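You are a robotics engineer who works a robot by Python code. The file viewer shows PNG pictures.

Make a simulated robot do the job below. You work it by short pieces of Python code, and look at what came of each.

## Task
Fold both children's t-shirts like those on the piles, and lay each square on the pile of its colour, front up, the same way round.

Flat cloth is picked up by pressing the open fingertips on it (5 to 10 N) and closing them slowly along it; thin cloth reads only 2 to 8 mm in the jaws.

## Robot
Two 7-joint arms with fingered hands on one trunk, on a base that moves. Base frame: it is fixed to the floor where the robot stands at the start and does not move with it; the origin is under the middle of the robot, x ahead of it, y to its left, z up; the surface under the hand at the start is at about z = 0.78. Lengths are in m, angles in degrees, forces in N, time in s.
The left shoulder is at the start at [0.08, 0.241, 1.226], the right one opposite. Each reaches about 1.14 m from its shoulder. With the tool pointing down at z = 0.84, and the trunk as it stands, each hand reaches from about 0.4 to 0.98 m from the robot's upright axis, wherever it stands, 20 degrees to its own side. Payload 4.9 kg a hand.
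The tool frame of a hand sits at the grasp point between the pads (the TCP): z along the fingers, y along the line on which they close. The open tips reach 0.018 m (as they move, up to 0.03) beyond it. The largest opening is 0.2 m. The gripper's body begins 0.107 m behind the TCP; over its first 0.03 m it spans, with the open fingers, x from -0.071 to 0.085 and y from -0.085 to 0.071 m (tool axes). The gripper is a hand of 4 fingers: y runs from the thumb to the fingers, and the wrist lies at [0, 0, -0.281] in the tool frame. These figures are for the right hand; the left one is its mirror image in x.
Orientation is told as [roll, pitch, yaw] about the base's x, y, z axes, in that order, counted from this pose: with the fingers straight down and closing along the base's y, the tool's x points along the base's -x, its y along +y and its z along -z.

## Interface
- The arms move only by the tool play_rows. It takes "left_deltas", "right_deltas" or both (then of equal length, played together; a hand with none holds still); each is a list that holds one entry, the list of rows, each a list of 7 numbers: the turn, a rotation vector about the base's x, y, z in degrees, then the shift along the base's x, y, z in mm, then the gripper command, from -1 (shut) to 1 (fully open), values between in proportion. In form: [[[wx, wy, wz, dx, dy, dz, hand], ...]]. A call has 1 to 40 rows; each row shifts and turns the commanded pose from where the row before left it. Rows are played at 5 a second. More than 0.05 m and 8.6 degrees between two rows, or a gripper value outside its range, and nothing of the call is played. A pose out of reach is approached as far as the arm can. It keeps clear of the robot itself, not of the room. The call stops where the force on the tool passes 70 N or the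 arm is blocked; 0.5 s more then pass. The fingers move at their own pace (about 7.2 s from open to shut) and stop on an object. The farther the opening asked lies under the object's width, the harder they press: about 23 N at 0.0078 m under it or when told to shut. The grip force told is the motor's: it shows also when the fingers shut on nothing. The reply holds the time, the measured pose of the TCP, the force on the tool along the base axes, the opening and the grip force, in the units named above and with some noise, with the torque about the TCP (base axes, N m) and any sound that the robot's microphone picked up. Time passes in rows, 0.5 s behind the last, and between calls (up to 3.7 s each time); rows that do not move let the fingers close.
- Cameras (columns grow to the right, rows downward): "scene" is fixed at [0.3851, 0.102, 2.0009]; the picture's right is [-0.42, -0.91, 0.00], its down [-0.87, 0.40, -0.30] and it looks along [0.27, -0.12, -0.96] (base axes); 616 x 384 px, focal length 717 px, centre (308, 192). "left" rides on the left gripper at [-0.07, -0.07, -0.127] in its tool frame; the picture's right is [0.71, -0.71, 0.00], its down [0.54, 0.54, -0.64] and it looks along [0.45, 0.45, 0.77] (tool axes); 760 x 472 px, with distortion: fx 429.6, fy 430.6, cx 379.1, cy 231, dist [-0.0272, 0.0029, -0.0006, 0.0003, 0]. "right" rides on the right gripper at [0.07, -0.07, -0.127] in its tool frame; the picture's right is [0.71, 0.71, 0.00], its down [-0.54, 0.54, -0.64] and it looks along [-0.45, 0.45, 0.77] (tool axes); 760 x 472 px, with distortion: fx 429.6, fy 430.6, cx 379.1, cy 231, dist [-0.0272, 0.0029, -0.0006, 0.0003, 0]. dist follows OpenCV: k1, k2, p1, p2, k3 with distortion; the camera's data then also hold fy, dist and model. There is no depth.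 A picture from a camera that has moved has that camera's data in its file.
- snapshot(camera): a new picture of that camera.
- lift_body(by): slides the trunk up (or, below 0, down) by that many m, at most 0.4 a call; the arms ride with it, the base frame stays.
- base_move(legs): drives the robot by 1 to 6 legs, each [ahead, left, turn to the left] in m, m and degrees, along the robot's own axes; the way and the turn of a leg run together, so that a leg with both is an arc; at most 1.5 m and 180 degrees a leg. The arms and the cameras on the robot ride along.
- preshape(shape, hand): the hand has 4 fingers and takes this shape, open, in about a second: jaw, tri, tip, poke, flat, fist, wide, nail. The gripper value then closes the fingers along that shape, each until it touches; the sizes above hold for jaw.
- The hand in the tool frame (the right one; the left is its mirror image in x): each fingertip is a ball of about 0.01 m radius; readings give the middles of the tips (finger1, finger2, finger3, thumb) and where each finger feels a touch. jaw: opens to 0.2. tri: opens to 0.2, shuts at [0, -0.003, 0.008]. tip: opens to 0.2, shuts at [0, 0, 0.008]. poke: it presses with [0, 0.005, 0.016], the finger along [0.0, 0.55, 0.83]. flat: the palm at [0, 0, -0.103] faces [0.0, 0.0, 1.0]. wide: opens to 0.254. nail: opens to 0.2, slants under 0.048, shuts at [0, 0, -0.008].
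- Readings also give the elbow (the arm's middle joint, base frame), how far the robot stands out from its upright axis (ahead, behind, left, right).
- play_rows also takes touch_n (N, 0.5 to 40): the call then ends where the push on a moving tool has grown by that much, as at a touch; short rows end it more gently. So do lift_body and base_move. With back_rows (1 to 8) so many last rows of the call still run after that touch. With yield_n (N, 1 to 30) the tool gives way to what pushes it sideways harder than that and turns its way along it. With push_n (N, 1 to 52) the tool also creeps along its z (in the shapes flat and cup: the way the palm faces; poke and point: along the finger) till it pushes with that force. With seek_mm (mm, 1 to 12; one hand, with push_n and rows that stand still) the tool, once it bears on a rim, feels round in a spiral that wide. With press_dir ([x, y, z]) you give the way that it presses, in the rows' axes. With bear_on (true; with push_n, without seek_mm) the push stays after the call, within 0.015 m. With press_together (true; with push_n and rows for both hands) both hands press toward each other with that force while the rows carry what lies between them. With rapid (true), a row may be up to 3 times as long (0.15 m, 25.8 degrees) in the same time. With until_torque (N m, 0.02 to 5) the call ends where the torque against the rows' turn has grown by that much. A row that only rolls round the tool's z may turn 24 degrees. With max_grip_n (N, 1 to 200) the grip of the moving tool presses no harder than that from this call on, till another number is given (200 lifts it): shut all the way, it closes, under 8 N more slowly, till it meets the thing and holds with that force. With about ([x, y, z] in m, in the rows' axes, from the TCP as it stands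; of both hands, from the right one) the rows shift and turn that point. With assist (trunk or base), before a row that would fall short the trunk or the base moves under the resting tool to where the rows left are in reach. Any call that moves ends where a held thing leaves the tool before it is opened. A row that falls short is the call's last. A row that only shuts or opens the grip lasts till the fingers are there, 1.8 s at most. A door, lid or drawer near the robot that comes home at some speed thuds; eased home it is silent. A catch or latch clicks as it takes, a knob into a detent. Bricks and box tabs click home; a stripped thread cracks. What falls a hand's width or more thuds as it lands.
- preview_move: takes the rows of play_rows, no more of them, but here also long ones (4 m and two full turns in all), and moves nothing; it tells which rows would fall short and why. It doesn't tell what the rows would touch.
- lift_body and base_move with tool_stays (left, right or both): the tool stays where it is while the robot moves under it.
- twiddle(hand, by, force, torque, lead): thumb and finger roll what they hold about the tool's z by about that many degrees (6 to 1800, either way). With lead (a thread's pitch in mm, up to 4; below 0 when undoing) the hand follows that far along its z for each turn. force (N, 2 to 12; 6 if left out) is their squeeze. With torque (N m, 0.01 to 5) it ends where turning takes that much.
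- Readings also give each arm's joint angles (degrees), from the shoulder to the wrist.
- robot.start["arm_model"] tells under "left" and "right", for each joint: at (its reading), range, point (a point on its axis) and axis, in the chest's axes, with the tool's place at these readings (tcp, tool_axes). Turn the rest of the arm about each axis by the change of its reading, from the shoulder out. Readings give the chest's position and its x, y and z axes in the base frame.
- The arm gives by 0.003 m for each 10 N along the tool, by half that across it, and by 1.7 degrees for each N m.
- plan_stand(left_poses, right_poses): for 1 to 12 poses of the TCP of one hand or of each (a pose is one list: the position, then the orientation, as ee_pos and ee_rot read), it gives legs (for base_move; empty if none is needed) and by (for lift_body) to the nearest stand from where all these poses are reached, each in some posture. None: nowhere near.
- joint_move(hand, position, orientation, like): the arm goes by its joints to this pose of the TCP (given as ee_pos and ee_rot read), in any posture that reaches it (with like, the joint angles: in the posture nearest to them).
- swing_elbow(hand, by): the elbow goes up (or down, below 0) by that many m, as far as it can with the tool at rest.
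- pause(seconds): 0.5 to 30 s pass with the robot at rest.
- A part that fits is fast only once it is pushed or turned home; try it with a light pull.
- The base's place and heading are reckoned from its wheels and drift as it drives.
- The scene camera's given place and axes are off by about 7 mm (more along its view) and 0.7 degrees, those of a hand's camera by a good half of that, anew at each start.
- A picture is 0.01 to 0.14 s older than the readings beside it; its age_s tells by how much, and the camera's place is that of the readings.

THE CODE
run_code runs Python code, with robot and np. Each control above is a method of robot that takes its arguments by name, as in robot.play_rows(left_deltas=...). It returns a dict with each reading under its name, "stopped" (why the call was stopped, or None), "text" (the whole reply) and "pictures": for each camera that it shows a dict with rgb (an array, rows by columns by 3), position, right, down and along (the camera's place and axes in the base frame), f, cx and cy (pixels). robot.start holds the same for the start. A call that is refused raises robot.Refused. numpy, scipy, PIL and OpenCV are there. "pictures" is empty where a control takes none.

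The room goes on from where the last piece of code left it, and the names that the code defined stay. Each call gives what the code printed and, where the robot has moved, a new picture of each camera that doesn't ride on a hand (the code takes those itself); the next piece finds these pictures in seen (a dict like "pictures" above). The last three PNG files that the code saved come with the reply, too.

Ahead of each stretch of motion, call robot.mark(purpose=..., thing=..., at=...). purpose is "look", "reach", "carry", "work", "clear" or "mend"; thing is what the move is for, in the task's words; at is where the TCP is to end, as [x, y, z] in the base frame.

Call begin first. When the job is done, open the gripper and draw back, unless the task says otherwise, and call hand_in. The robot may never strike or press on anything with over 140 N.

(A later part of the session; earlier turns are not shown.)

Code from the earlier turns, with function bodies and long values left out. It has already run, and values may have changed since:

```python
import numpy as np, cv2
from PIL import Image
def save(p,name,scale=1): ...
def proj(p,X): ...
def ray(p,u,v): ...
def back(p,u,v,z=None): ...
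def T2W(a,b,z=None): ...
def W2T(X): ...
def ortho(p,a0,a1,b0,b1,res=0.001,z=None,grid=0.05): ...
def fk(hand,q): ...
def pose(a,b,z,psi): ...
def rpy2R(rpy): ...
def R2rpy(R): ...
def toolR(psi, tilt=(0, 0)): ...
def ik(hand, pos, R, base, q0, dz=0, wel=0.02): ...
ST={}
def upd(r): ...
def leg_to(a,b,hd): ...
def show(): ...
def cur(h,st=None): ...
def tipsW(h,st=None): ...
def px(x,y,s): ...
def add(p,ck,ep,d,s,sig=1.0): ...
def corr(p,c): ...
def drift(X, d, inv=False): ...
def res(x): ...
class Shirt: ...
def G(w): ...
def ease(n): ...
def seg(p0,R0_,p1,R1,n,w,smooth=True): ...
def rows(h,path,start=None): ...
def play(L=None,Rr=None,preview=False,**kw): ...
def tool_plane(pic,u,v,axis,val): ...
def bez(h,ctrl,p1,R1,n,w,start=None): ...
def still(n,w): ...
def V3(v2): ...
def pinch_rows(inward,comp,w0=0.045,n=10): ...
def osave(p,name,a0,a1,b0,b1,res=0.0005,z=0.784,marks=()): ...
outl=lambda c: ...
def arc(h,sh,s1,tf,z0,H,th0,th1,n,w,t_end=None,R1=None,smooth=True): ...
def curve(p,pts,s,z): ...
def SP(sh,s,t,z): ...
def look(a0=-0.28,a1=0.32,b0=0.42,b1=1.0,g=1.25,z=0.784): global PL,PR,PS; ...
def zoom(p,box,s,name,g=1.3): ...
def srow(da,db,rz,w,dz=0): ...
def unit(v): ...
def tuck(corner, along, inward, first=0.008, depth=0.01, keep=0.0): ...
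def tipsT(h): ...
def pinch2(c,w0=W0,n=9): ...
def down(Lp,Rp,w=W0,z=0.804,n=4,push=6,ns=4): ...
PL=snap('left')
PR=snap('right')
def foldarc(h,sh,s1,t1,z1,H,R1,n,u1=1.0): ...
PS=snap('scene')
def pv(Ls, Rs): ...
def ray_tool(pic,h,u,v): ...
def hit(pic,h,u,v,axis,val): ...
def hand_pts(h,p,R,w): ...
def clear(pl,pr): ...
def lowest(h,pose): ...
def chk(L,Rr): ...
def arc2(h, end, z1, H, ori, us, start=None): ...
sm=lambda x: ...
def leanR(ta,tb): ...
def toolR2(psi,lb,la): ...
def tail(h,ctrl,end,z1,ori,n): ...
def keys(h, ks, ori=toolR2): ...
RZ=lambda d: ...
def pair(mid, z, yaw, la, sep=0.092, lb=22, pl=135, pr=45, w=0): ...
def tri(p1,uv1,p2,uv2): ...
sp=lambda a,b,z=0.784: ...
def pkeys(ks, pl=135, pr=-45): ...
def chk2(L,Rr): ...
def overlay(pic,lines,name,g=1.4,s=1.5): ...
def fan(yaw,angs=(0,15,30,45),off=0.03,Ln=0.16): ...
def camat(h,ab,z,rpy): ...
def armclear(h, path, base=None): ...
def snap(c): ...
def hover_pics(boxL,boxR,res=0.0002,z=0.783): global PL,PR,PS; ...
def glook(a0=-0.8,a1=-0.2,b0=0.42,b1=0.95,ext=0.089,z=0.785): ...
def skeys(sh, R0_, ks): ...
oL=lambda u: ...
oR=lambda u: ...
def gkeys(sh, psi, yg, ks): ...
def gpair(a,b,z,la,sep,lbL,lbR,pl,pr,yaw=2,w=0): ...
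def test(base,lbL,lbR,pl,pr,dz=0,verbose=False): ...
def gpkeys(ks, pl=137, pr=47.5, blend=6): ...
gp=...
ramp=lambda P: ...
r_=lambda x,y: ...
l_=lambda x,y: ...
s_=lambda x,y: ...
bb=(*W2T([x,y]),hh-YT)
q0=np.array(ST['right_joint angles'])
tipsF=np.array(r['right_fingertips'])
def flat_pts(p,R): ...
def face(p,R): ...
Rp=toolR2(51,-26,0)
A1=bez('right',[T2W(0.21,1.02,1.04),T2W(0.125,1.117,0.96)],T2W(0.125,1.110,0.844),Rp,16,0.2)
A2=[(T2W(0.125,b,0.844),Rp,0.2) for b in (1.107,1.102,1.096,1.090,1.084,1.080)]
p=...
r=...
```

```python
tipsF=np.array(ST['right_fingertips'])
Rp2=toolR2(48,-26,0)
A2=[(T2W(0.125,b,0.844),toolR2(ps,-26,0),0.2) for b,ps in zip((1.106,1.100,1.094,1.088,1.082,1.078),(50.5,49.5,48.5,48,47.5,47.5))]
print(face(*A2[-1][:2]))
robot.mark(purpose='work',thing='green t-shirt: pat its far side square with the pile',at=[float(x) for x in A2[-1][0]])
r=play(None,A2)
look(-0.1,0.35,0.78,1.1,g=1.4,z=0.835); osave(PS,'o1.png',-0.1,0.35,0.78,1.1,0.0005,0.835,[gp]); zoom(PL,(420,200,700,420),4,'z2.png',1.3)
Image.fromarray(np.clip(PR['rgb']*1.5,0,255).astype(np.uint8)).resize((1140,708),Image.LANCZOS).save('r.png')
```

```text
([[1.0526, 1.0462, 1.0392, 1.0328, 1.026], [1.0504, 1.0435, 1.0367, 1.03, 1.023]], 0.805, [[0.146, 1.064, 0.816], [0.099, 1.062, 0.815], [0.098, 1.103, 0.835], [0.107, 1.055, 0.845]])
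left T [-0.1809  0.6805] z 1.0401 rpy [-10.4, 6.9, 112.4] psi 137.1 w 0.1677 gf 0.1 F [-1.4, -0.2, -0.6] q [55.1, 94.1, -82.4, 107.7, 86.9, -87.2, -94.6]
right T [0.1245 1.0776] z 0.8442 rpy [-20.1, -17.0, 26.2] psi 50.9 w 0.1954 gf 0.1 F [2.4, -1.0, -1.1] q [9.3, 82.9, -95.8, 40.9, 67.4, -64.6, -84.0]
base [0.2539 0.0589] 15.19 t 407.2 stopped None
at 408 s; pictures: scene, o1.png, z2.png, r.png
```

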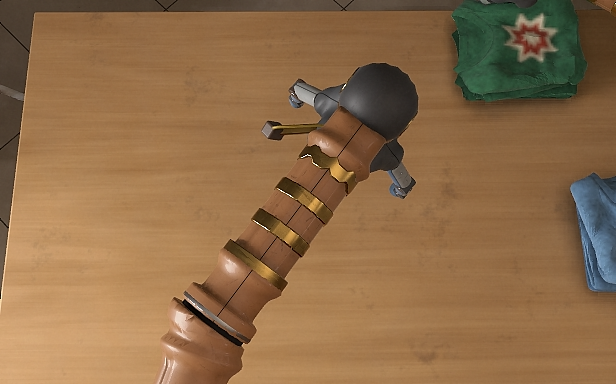

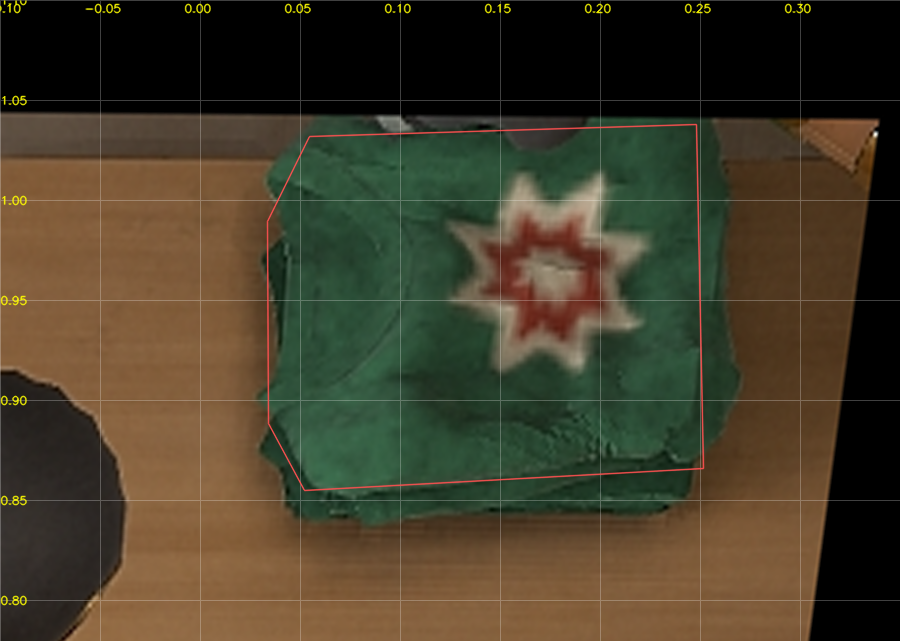

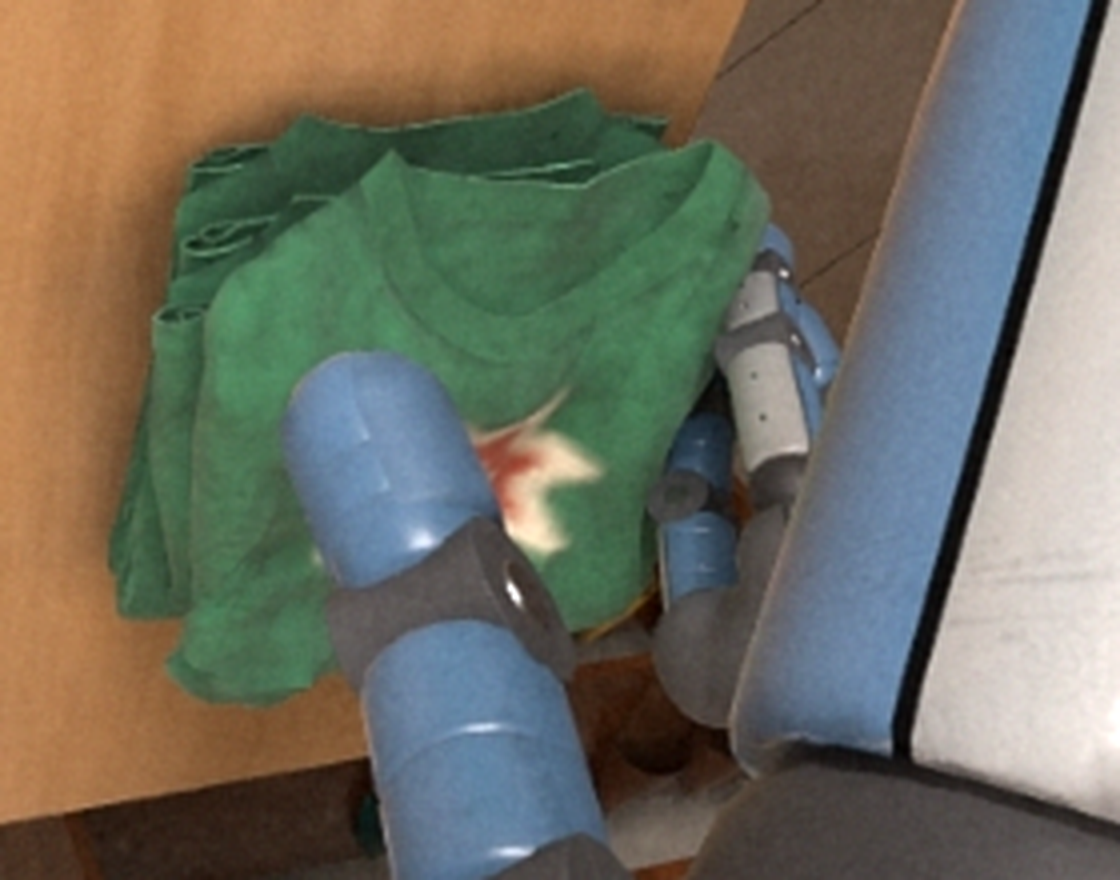

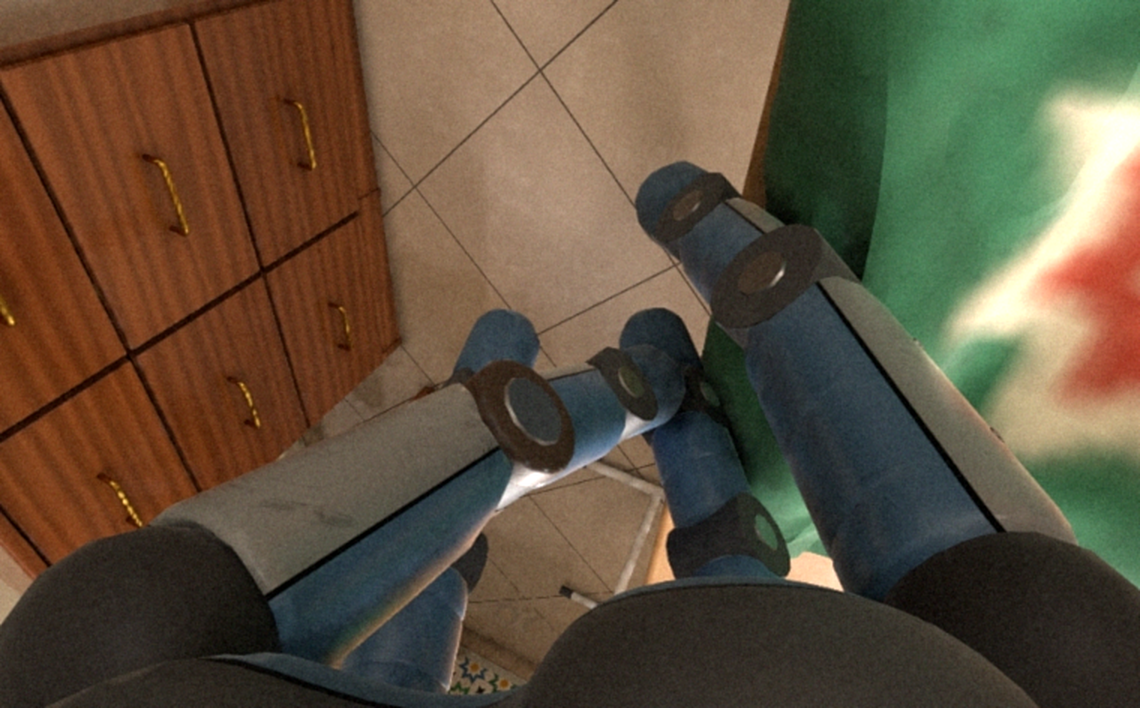

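```python
A3=[(T2W(a,b,z),toolR2(47.5,lb,0),0.2) for a,b,z,lb in ((0.123,1.074,0.845,-24.5),(0.120,1.068,0.846,-22.5),(0.117,1.063,0.847,-20.5),(0.115,1.060,0.847,-19.5))]
for x in A3: print(face(*x[:2]))
r=play(None,A3,preview=True)
if 'every row is in reach' in r['text']:
    r=play(None,A3)
    look(-0.1,0.35,0.78,1.1,g=1.4,z=0.835); osave(PS,'o1.png',-0.1,0.35,0.78,1.1,0.0005,0.835,[gp]); zoom(PL,(420,200,700,420),4,'z2.png',1.3)
    Image.fromarray(np.clip(PR['rgb']*1.5,0,255).astype(np.uint8)).resize((1140,708),Image.LANCZOS).save('r.png')
```

```text
([[1.0489, 1.0426, 1.0366, 1.03, 1.0238], [1.0466, 1.0403, 1.0338, 1.0273, 1.0212]], 0.806, [[0.144, 1.059, 0.817], [0.097, 1.058, 0.816], [0.096, 1.099, 0.836], [0.105, 1.051, 0.846]])
([[1.043, 1.0373, 1.0313, 1.0256, 1.0199], [1.041, 1.0348, 1.0289, 1.0232, 1.017]], 0.808, [[0.141, 1.052, 0.819], [0.094, 1.051, 0.818], [0.093, 1.093, 0.836], [0.102, 1.045, 0.848]])
([[1.0379, 1.0325, 1.0274, 1.0219, 1.0165], [1.0357, 1.0304, 1.025, 1.0193, 1.0139]], 0.81, [[0.138, 1.046, 0.82], [0.091, 1.045, 0.82], [0.09, 1.087, 0.836], [0.099, 1.04, 0.85]])
([[1.0346, 1.0294, 1.0244, 1.0194, 1.0141], [1.0324, 1.0272, 1.0222, 1.0168, 1.0114]], 0.81, [[0.136, 1.043, 0.82], [0.089, 1.041, 0.82], [0.088, 1.084, 0.836], [0.097, 1.037, 0.85]])
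every row is in reach
right fingertips at the last pose, as now bent (base frame): [[0.891, -0.559, 0.82], [0.91, -0.518, 0.821], [0.949, -0.534, 0.835], [0.903, -0.522, 0.85]]
left T [-0.1808  0.6807] z 1.0401 rpy [-10.4, 6.8, 112.4] psi 137.1 w 0.1677 gf 0.0 F [-2.2, -0.9, 0.0] q [55.1, 94.1, -82.4, 107.7, 86.8, -87.2, -94.6]
right T [0.1156 1.0604] z 0.8467 rpy [-14.3, -13.5, 24.3] psi 49.0 w 0.1954 gf 0.0 F [3.3, 1.4, -0.8] q [6.3, 82.9, -92.3, 34.5, 72.7, -69.0, -89.8]
base [0.2539 0.0589] 15.19 t 408.9 stopped None
at 409 s; pictures: scene, o1.png, z2.png, r.png
```

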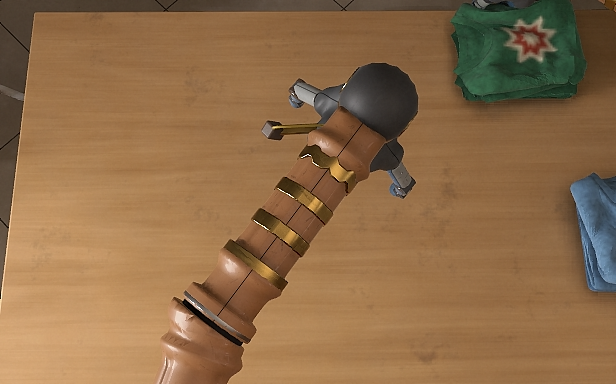

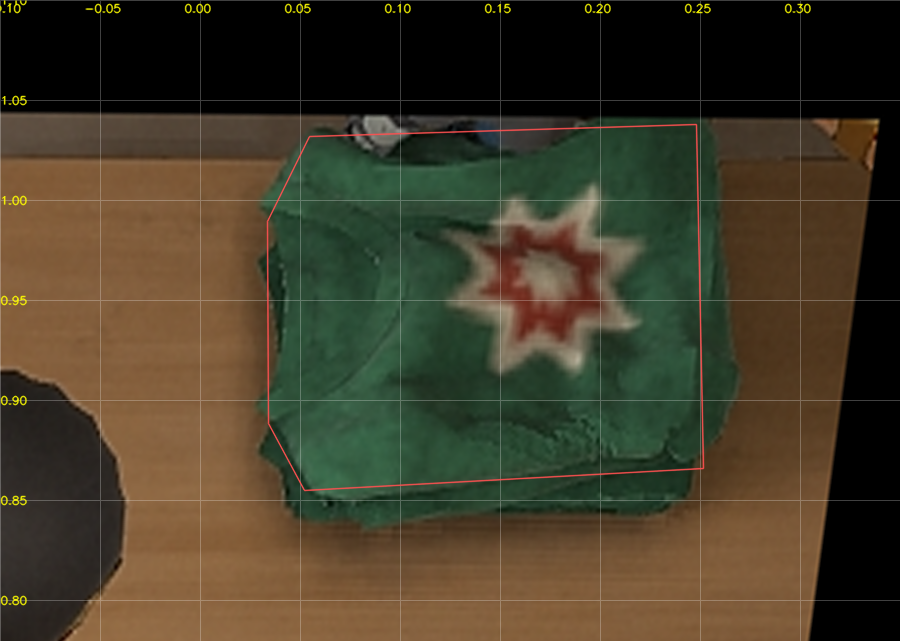

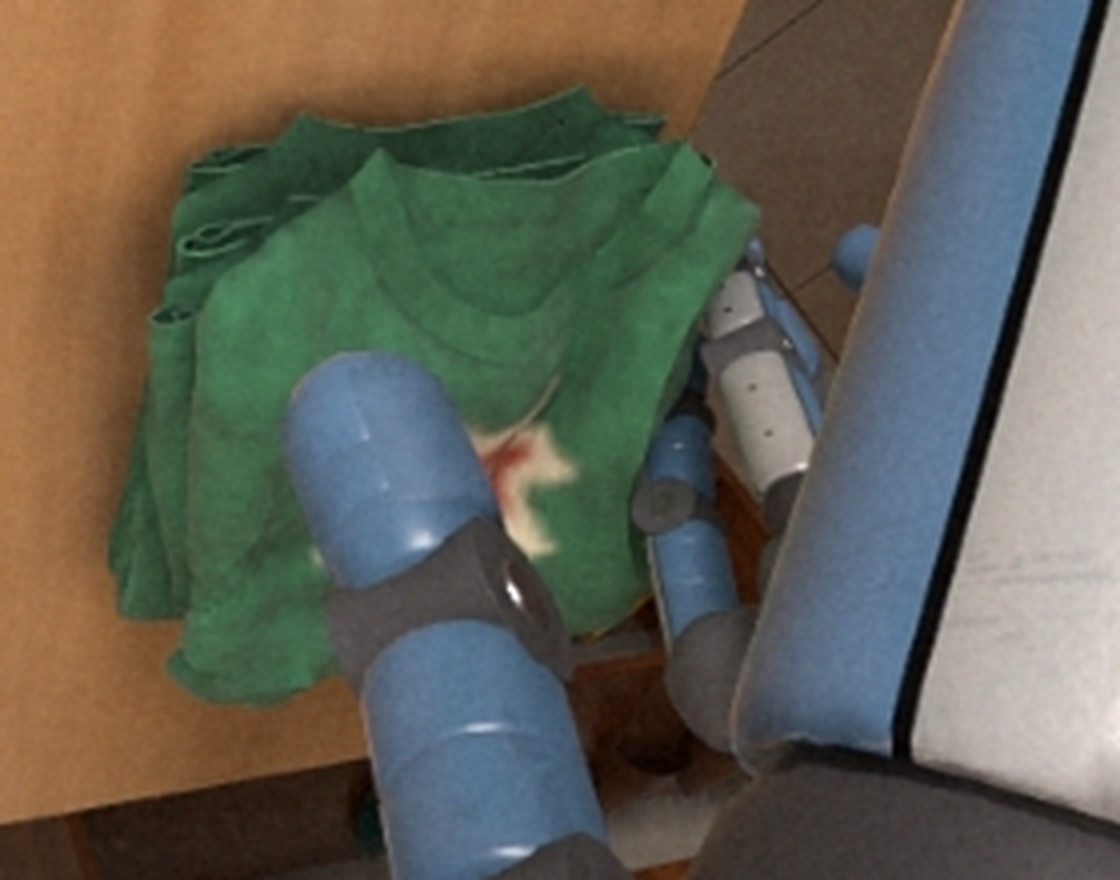

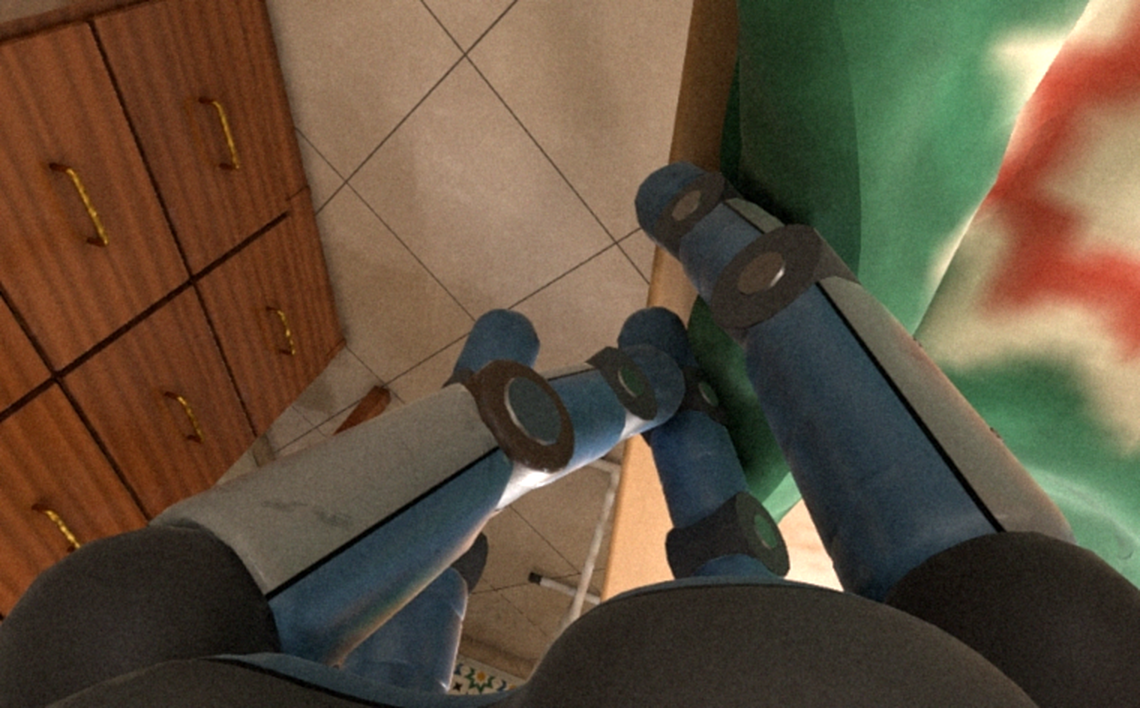

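```python
A4=keys('right',[(0,0.115,1.060,0.847,47.5,-19.5,0,0.2),(3,0.118,1.082,0.856,47.5,-20.5,0,0.2),(6,0.130,1.084,0.905,47.5,-20.5,0,0.2),(9,0.165,1.045,0.955,47.5,-17,0,0.2),(12,0.21,0.985,0.985,47.5,-12,0,0.2)])
for x in A4[:7]: print(face(*x[:2])[:2])
r=play(None,A4,preview=True)
if 'every row is in reach' in r['text']:
    robot.mark(purpose='clear',thing='green t-shirt on its pile',at=[float(x) for x in A4[-1][0]])
    r=play(None,A4)
    look(-0.1,0.35,0.78,1.1,g=1.4,z=0.835); osave(PS,'o1.png',-0.1,0.35,0.78,1.1,0.0005,0.835,[gp]); zoom(PL,(420,200,700,420),4,'z2.png',1.3)
    Image.fromarray(np.clip(PR['rgb']*1.5,0,255).astype(np.uint8)).resize((1140,708),Image.LANCZOS).save('r.png')
```

```text
([[1.0458, 1.0403, 1.035, 1.03, 1.0248], [1.0435, 1.038, 1.0328, 1.0276, 1.022]], 0.811)
([[1.0588, 1.05, 1.0449, 1.0395, 1.034], [1.0555, 1.0479, 1.0426, 1.0369, 1.0315]], 0.814)
([[None, 1.0563, 1.0512, 1.0458, 1.0403], [None, 1.0543, 1.049, 1.0433, 1.0378]], 0.819)
([[None, None, 1.0581, 1.0527, 1.0475], [None, None, 1.0559, 1.0506, 1.0453]], 0.83)
([[None, None, None, None, 1.0581], [None, None, None, None, 1.0561]], 0.849)
([[None, None, None, None, None], [None, None, None, None, None]], 0.868)
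([[None, None, None, None, None], [None, None, None, None, None]], 0.885)
every row is in reach
right fingertips at the last pose, as now bent (base frame): [[0.78, -0.612, 0.962], [0.798, -0.57, 0.96], [0.839, -0.587, 0.97], [0.795, -0.577, 0.99]]
left T [-0.1814  0.681 ] z 1.0395 rpy [-10.4, 6.9, 112.5] psi 137.2 w 0.1677 gf 0.0 F [-3.7, -1.6, 0.2] q [55.1, 94.2, -82.2, 107.5, 87.0, -87.3, -94.8]
right T [0.2095 0.9847] z 0.9848 rpy [-9.0, -7.9, 23.4] psi 48.1 w 0.1954 gf 0.1 F [2.3, 0.8, -1.4] q [25.8, 93.1, -89.0, 65.9, 81.4, -86.0, -81.8]
base [0.2539 0.0588] 15.19 t 412.6 stopped None
at 413 s; pictures: scene, o1.png, z2.png, r.png
```

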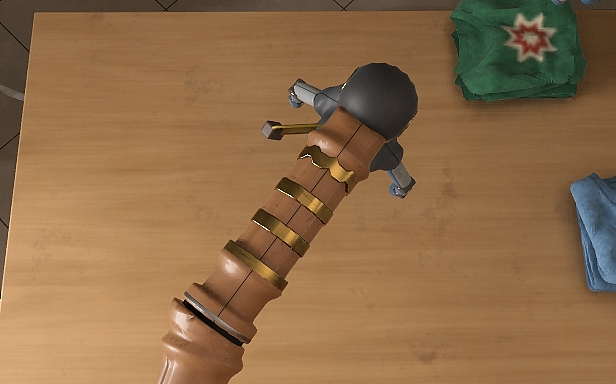

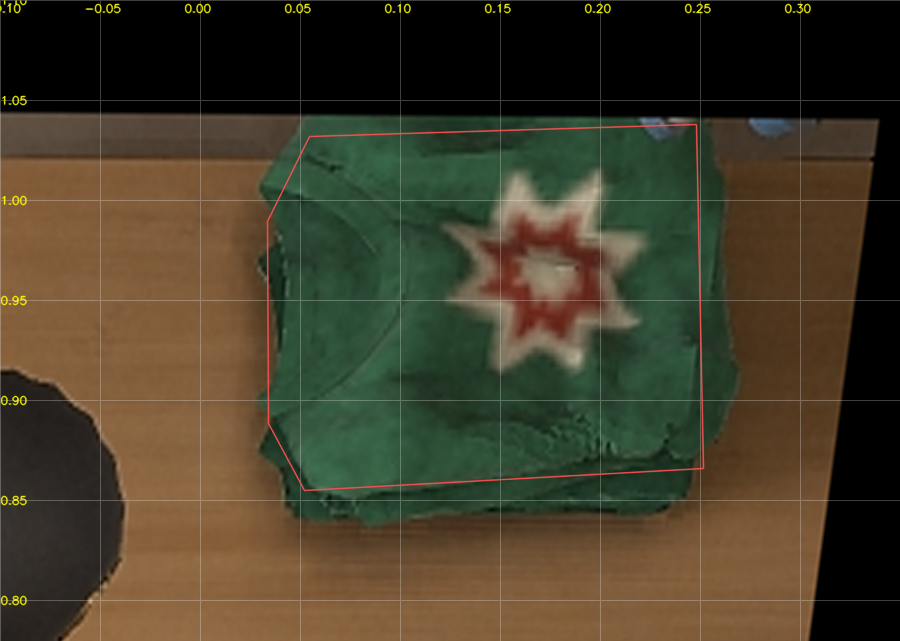

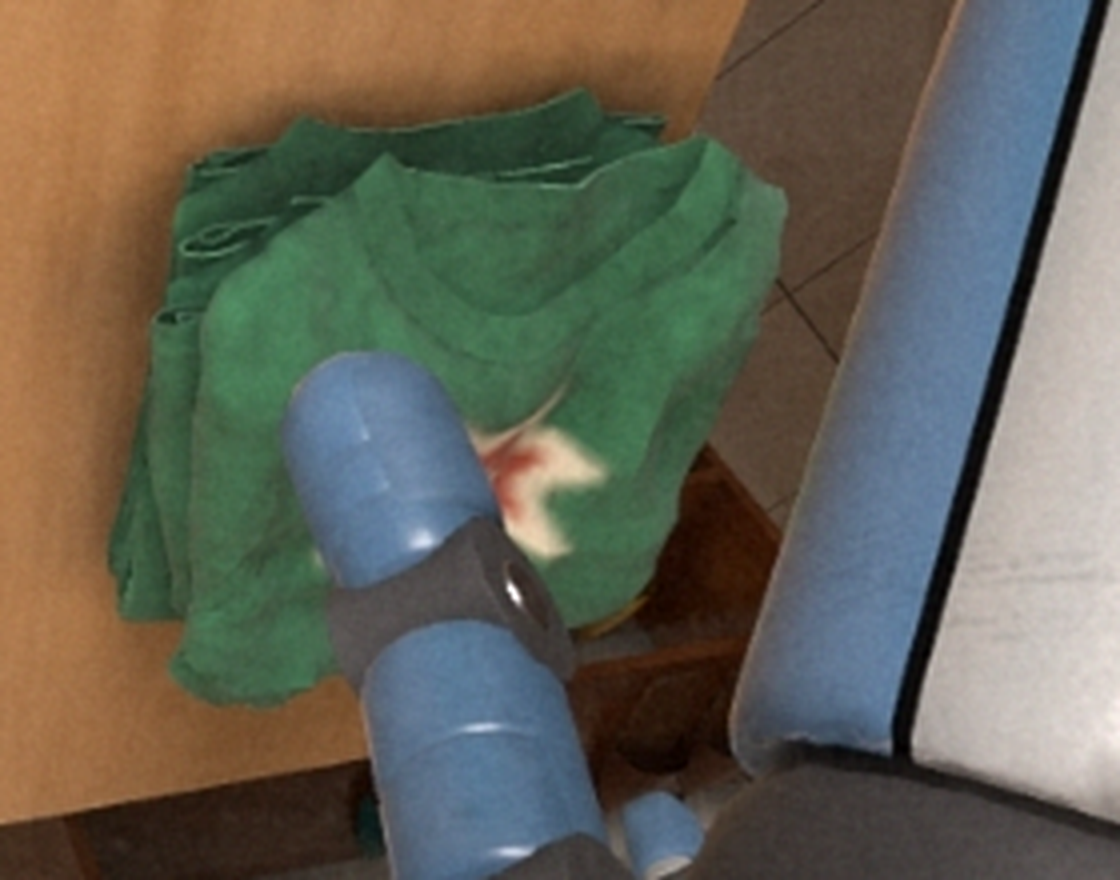

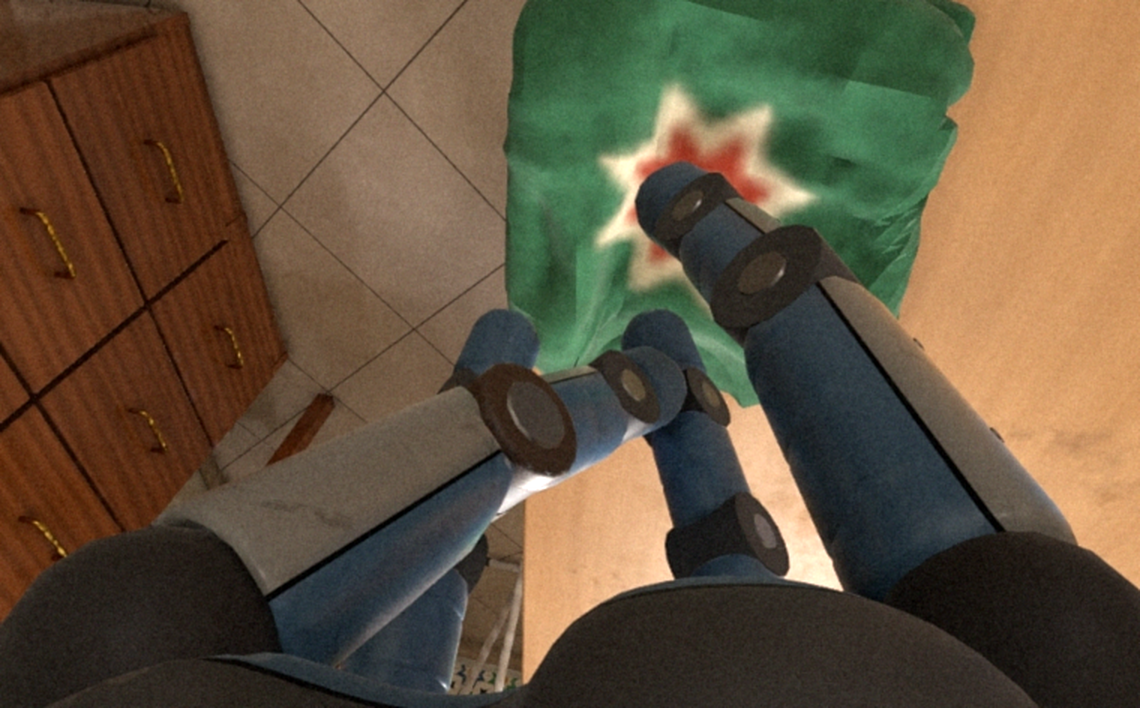

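```python
osave(PR,'o2.png',-0.05,0.35,0.78,1.12,0.0005,0.833,[gp])
osave(PL,'o3.png',-0.05,0.35,0.78,1.12,0.0005,0.833,[gp])
print(W2T(PR['position']),PR['position'][2])
```

```text
[0.31   0.9615] 1.1144477116035534
at 413 s; pictures: o2.png, o3.png
```

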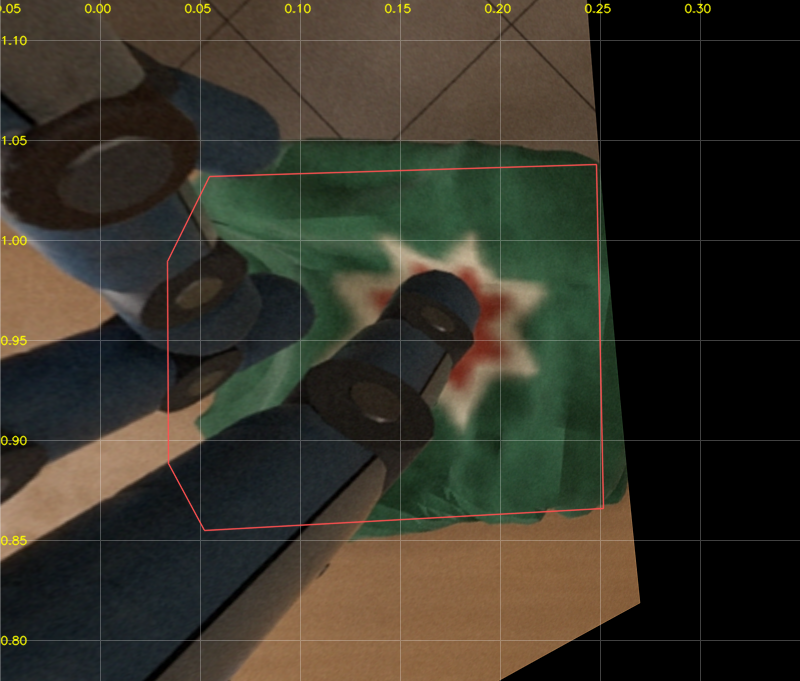

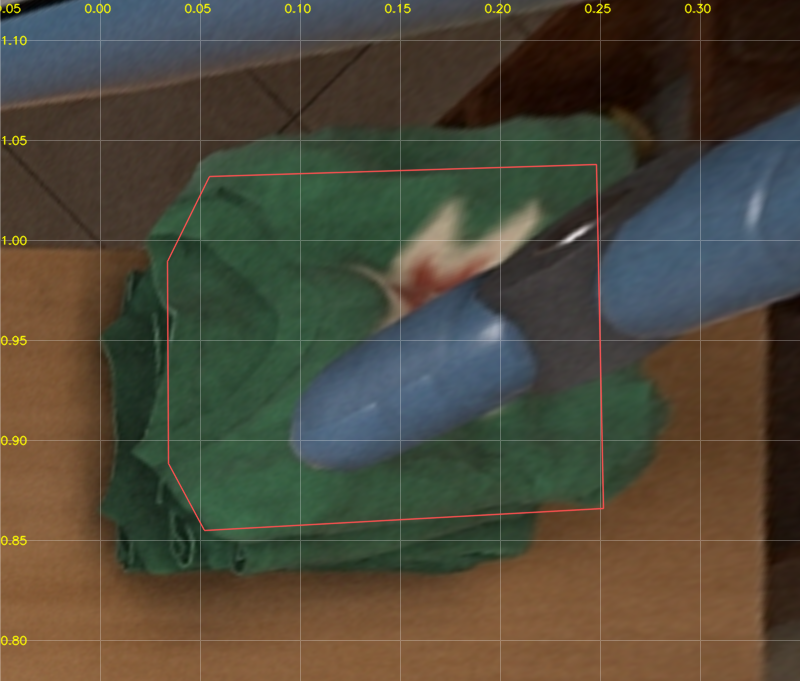

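```python
tipsF=np.array(ST['right_fingertips'])
def face2(p,R):
    T,ra=flat_pts(p,R); res=[]
    for k in (0,2,3):
        Tk,rk=T[28*k:28*k+28],ra[28*k:28*k+28]; out=[]
        for z in (0.815,0.825,0.835,0.85,0.865):
            d=rk**2-(Tk[:,2]-z)**2; ok=d>0
            out.append(round(float((Tk[ok,1]+np.sqrt(d[ok])).max()),3) if ok.any() else None)
        res.append(out)
    return res,round(float((T[:,2]-ra).min()),3),T[::28].round(3).tolist()
B1=keys('right',[(0,0.21,0.985,0.985,47.5,-12,0,0.2),(4,0.18,0.915,0.975,60,-8,0,0.2),(8,0.135,0.84,0.935,77,-2,0,0.2),(11,0.114,0.815,0.88,87,2,0,0.2),(14,0.11,0.820,0.841,90,4,0,0.2)])
B2=[(T2W(0.11,b,0.841),toolR2(90,4,0),0.2) for b in (0.826,0.834,0.842,0.850,0.858,0.864,0.868)]
for x in B1[9:]+B2[-1:]: print(face2(*x[:2]))
pL,RL=cur('left'); print([round(float(clear((pL,RL,0.168),(p,R,0.1))),3) for p,R,w in B1+B2])
r=play(None,B1+B2,preview=True); print(armclear('right',B1+B2))
```

```text
([[None, None, None, None, None], [None, None, None, None, None], [None, None, None, None, None]], 0.869, [[0.15, 0.811, 0.879], [0.115, 0.783, 0.879], [0.085, 0.817, 0.879], [0.116, 0.791, 0.908]])
([[None, None, None, None, 0.819], [None, None, None, None, 0.822], [None, None, None, None, None]], 0.851, [[0.146, 0.808, 0.861], [0.112, 0.779, 0.862], [0.081, 0.812, 0.861], [0.112, 0.787, 0.891]])
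([[None, None, None, 0.82, 0.822], [None, None, None, 0.821, 0.823], [None, None, None, None, None]], 0.836, [[0.144, 0.809, 0.846], [0.111, 0.778, 0.848], [0.079, 0.811, 0.847], [0.111, 0.788, 0.876]])
([[None, 0.816, 0.821, 0.823, 0.825], [None, 0.816, 0.821, 0.823, 0.826], [None, None, None, None, 0.804]], 0.823, [[0.143, 0.811, 0.833], [0.11, 0.78, 0.835], [0.077, 0.811, 0.834], [0.11, 0.789, 0.864]])
([[0.821, 0.825, 0.826, 0.829, 0.831], [0.821, 0.825, 0.826, 0.829, 0.831], [None, None, None, 0.804, 0.819]], 0.812, [[0.142, 0.814, 0.822], [0.109, 0.783, 0.824], [0.077, 0.814, 0.822], [0.11, 0.793, 0.853]])
([[0.869, 0.873, 0.874, 0.877, 0.879], [0.869, 0.873, 0.874, 0.877, 0.879], [None, None, None, 0.852, 0.867]], 0.812, [[0.142, 0.862, 0.822], [0.11, 0.831, 0.824], [0.077, 0.862, 0.822], [0.11, 0.841, 0.853]])
[0.264, 0.252, 0.241, 0.231, 0.222, 0.209, 0.187, 0.172, 0.163, 0.158, 0.156, 0.157, 0.16, 0.164, 0.166, 0.168, 0.171, 0.174, 0.178, 0.18, 0.182]
every row is in reach
right fingertips at the last pose, as now bent (base frame): [[0.724, -0.489, 0.823], [0.709, -0.446, 0.824], [0.752, -0.431, 0.823], [0.718, -0.451, 0.853]]
([0.47, 0.469, 0.468, 0.466, 0.462, 0.456, 0.448, 0.436, 0.419, 0.399, 0.381, 0.366, 0.353, 0.341, 0.341, 0.341, 0.341, 0.341, 0.341, 0.341, 0.341], array([  19.,   83.,  -92.,   63.,   88.,  -86., -121.]), array([0.443, 0.645, 1.168]))
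at 413 s; pictures: scene
```

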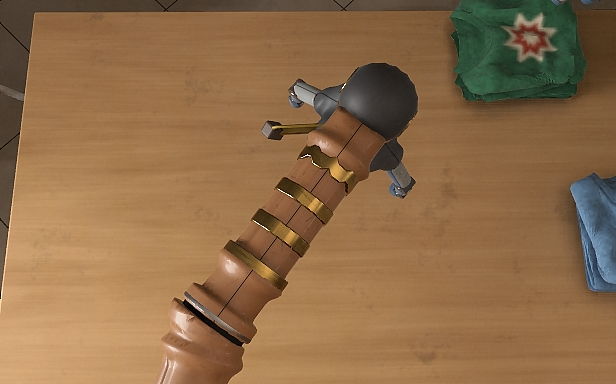

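```python
B1=keys('right',[(0,0.21,0.985,0.985,47.5,-12,0,0.2),(4,0.183,0.915,0.975,60,-8,0,0.2),(8,0.143,0.84,0.935,77,-2,0,0.2),(11,0.124,0.815,0.88,87,2,0,0.2),(14,0.12,0.820,0.841,90,4,0,0.2)])
B2=[(T2W(0.12,b,0.841),toolR2(90,4,0),0.2) for b in (0.826,0.834,0.842,0.850,0.857,0.863,0.866)]
robot.mark(purpose='work',thing='green t-shirt: pat its near side square with the pile',at=[float(x) for x in B2[-1][0]])
r=play(None,B1+B2)
look(-0.1,0.35,0.78,1.1,g=1.4,z=0.835); osave(PS,'o1.png',-0.1,0.35,0.78,1.1,0.0005,0.835,[gp]); zoom(PL,(380,200,660,420),4,'z2.png',1.3)
Image.fromarray(np.clip(PR['rgb']*1.5,0,255).astype(np.uint8)).resize((1140,708),Image.LANCZOS).save('r.png')
```

```text
left T [-0.1809  0.6806] z 1.0399 rpy [-10.4, 6.9, 112.4] psi 137.1 w 0.1677 gf 0.1 F [-0.7, 0.2, -0.1] q [55.1, 94.1, -82.4, 107.6, 86.8, -87.2, -94.7]
right T [0.1199 0.8666] z 0.841 rpy [4.3, 0.1, 65.3] psi 90.0 w 0.1954 gf 0.1 F [-0.1, 1.9, 1.4] q [17.9, 82.5, -92.0, 63.5, 86.9, -87.5, -118.7]
base [0.2539 0.0588] 15.19 t 417.8 stopped None
at 418 s; pictures: scene, o1.png, z2.png, r.png
```

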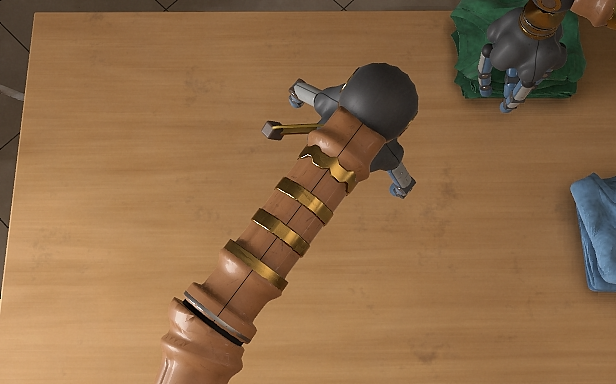

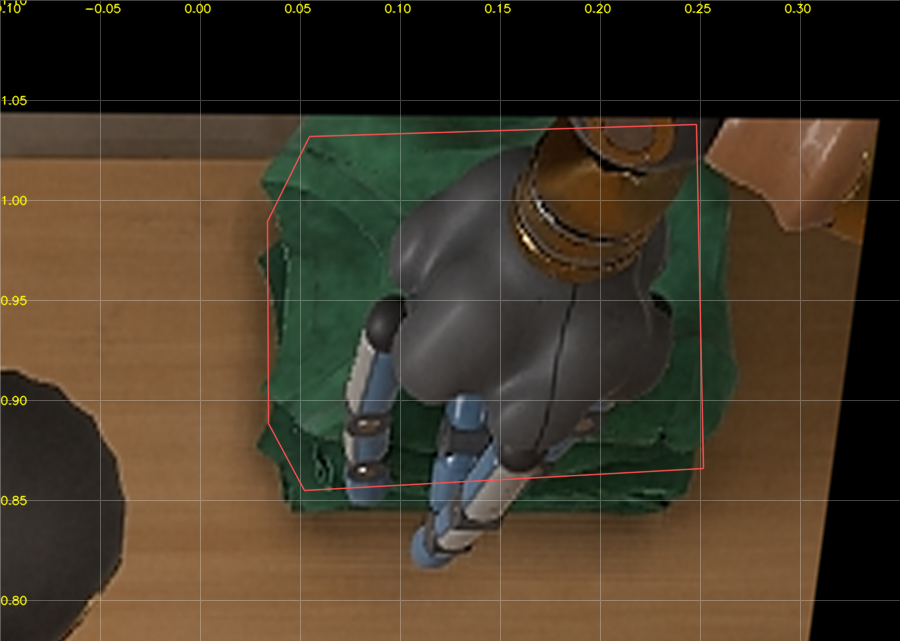

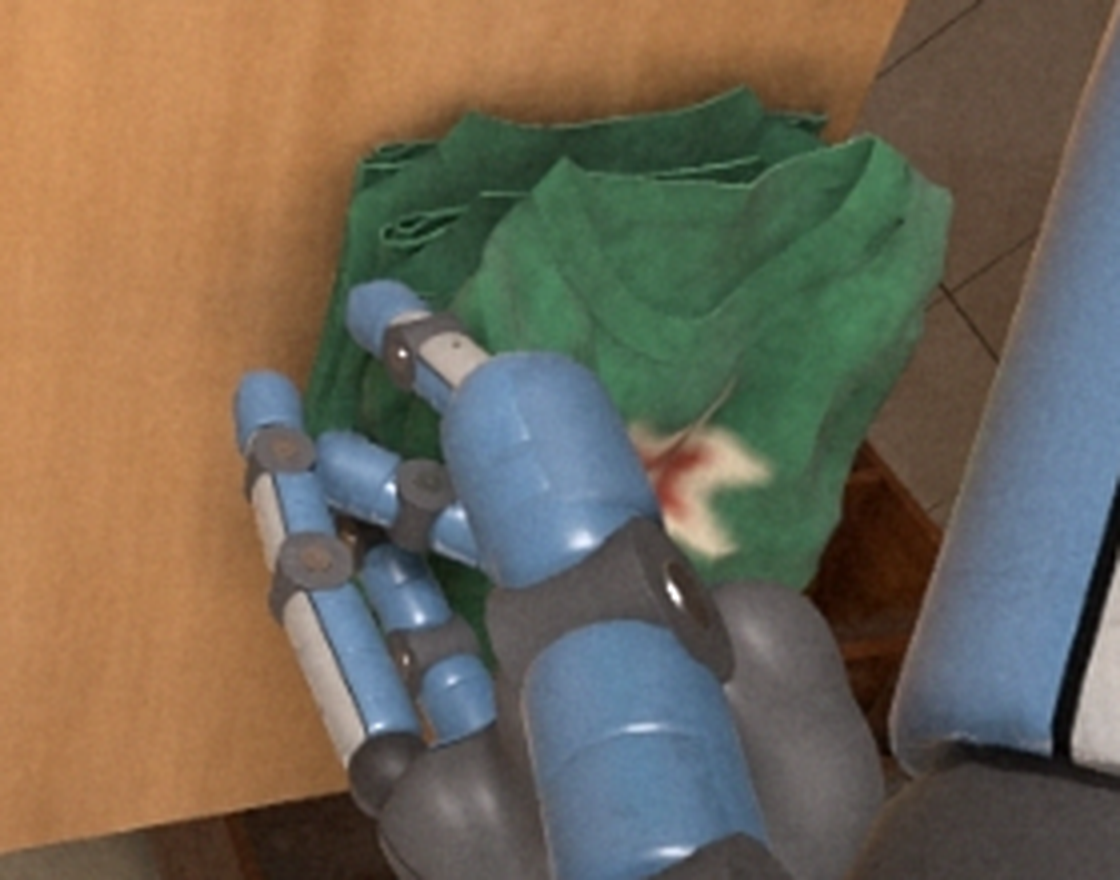

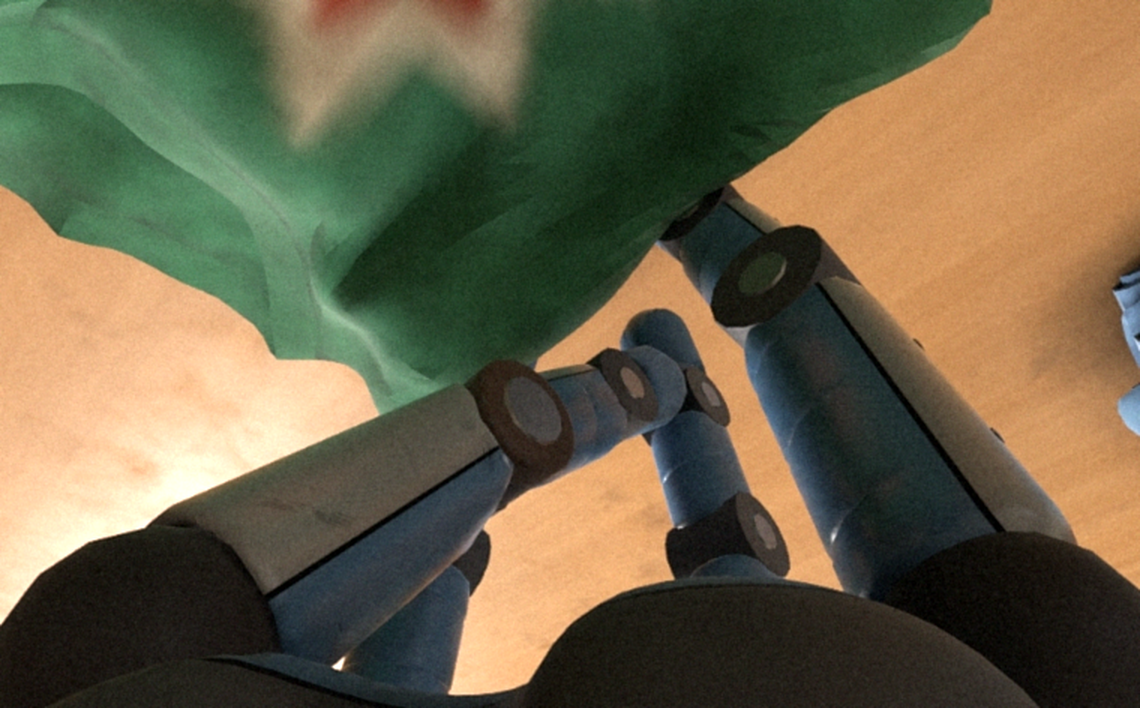

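```python
B3=keys('right',[(0,0.12,0.866,0.841,90,4,0,0.2),(3,0.12,0.835,0.844,90,4,0,0.2),(6,0.13,0.815,0.895,88,2,0,0.2),(10,0.22,0.80,0.985,80,-2,0,0.2),(15,0.38,0.80,1.05,70,-6,0,0.2)])
r=play(None,B3,preview=True)
if 'every row is in reach' in r['text']:
    robot.mark(purpose='clear',thing='both piles of t-shirts',at=[float(x) for x in B3[-1][0]])
    r=play(None,B3)
    r=upd(robot.preshape(shape='jaw',hand='right')); show()
    look(-0.1,0.35,0.78,1.1,g=1.4,z=0.835); osave(PS,'o1.png',-0.1,0.35,0.78,1.1,0.0005,0.835,[gp]); zoom(PL,(420,200,700,420),4,'z2.png',1.3)
    Image.fromarray(np.clip(PR['rgb']*1.5,0,255).astype(np.uint8)).resize((1140,708),Image.LANCZOS).save('r.png')
```

```text
every row is in reach
right fingertips at the last pose, as now bent (base frame): [[0.544, -0.699, 1.03], [0.545, -0.654, 1.027], [0.589, -0.655, 1.032], [0.547, -0.659, 1.058]]
left T [-0.1819  0.681 ] z 1.0394 rpy [-10.4, 6.9, 112.5] psi 137.2 w 0.1677 gf 0.0 F [-2.4, -0.3, -0.1] q [55.1, 94.0, -82.5, 107.4, 86.8, -87.1, -95.0]
right T [0.3803 0.8   ] z 1.0501 rpy [-5.7, -2.0, 45.5] psi 70.2 w 0.1954 gf 0.0 F [3.1, 2.6, -1.4] q [55.7, 96.8, -81.3, 107.0, 92.5, -94.7, -93.0]
base [0.2539 0.0588] 15.19 t 421.4 stopped None
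left T [-0.1808  0.6806] z 1.04 rpy [-10.4, 6.9, 112.4] psi 137.1 w 0.1677 gf 0.1 F [-1.6, -0.7, -0.6] q [55.1, 94.0, -82.4, 107.4, 86.9, -87.1, -94.9]
right T [0.3808 0.7997] z 1.0505 rpy [-5.8, -1.9, 45.5] psi 70.2 w 0.1994 gf 0.0 F [2.4, 2.5, -0.1] q [55.6, 96.8, -81.3, 107.0, 92.5, -94.8, -93.0]
base [0.2539 0.0589] 15.19 t 422.3 stopped None
at 422 s; pictures: scene, o1.png, z2.png, r.png
```

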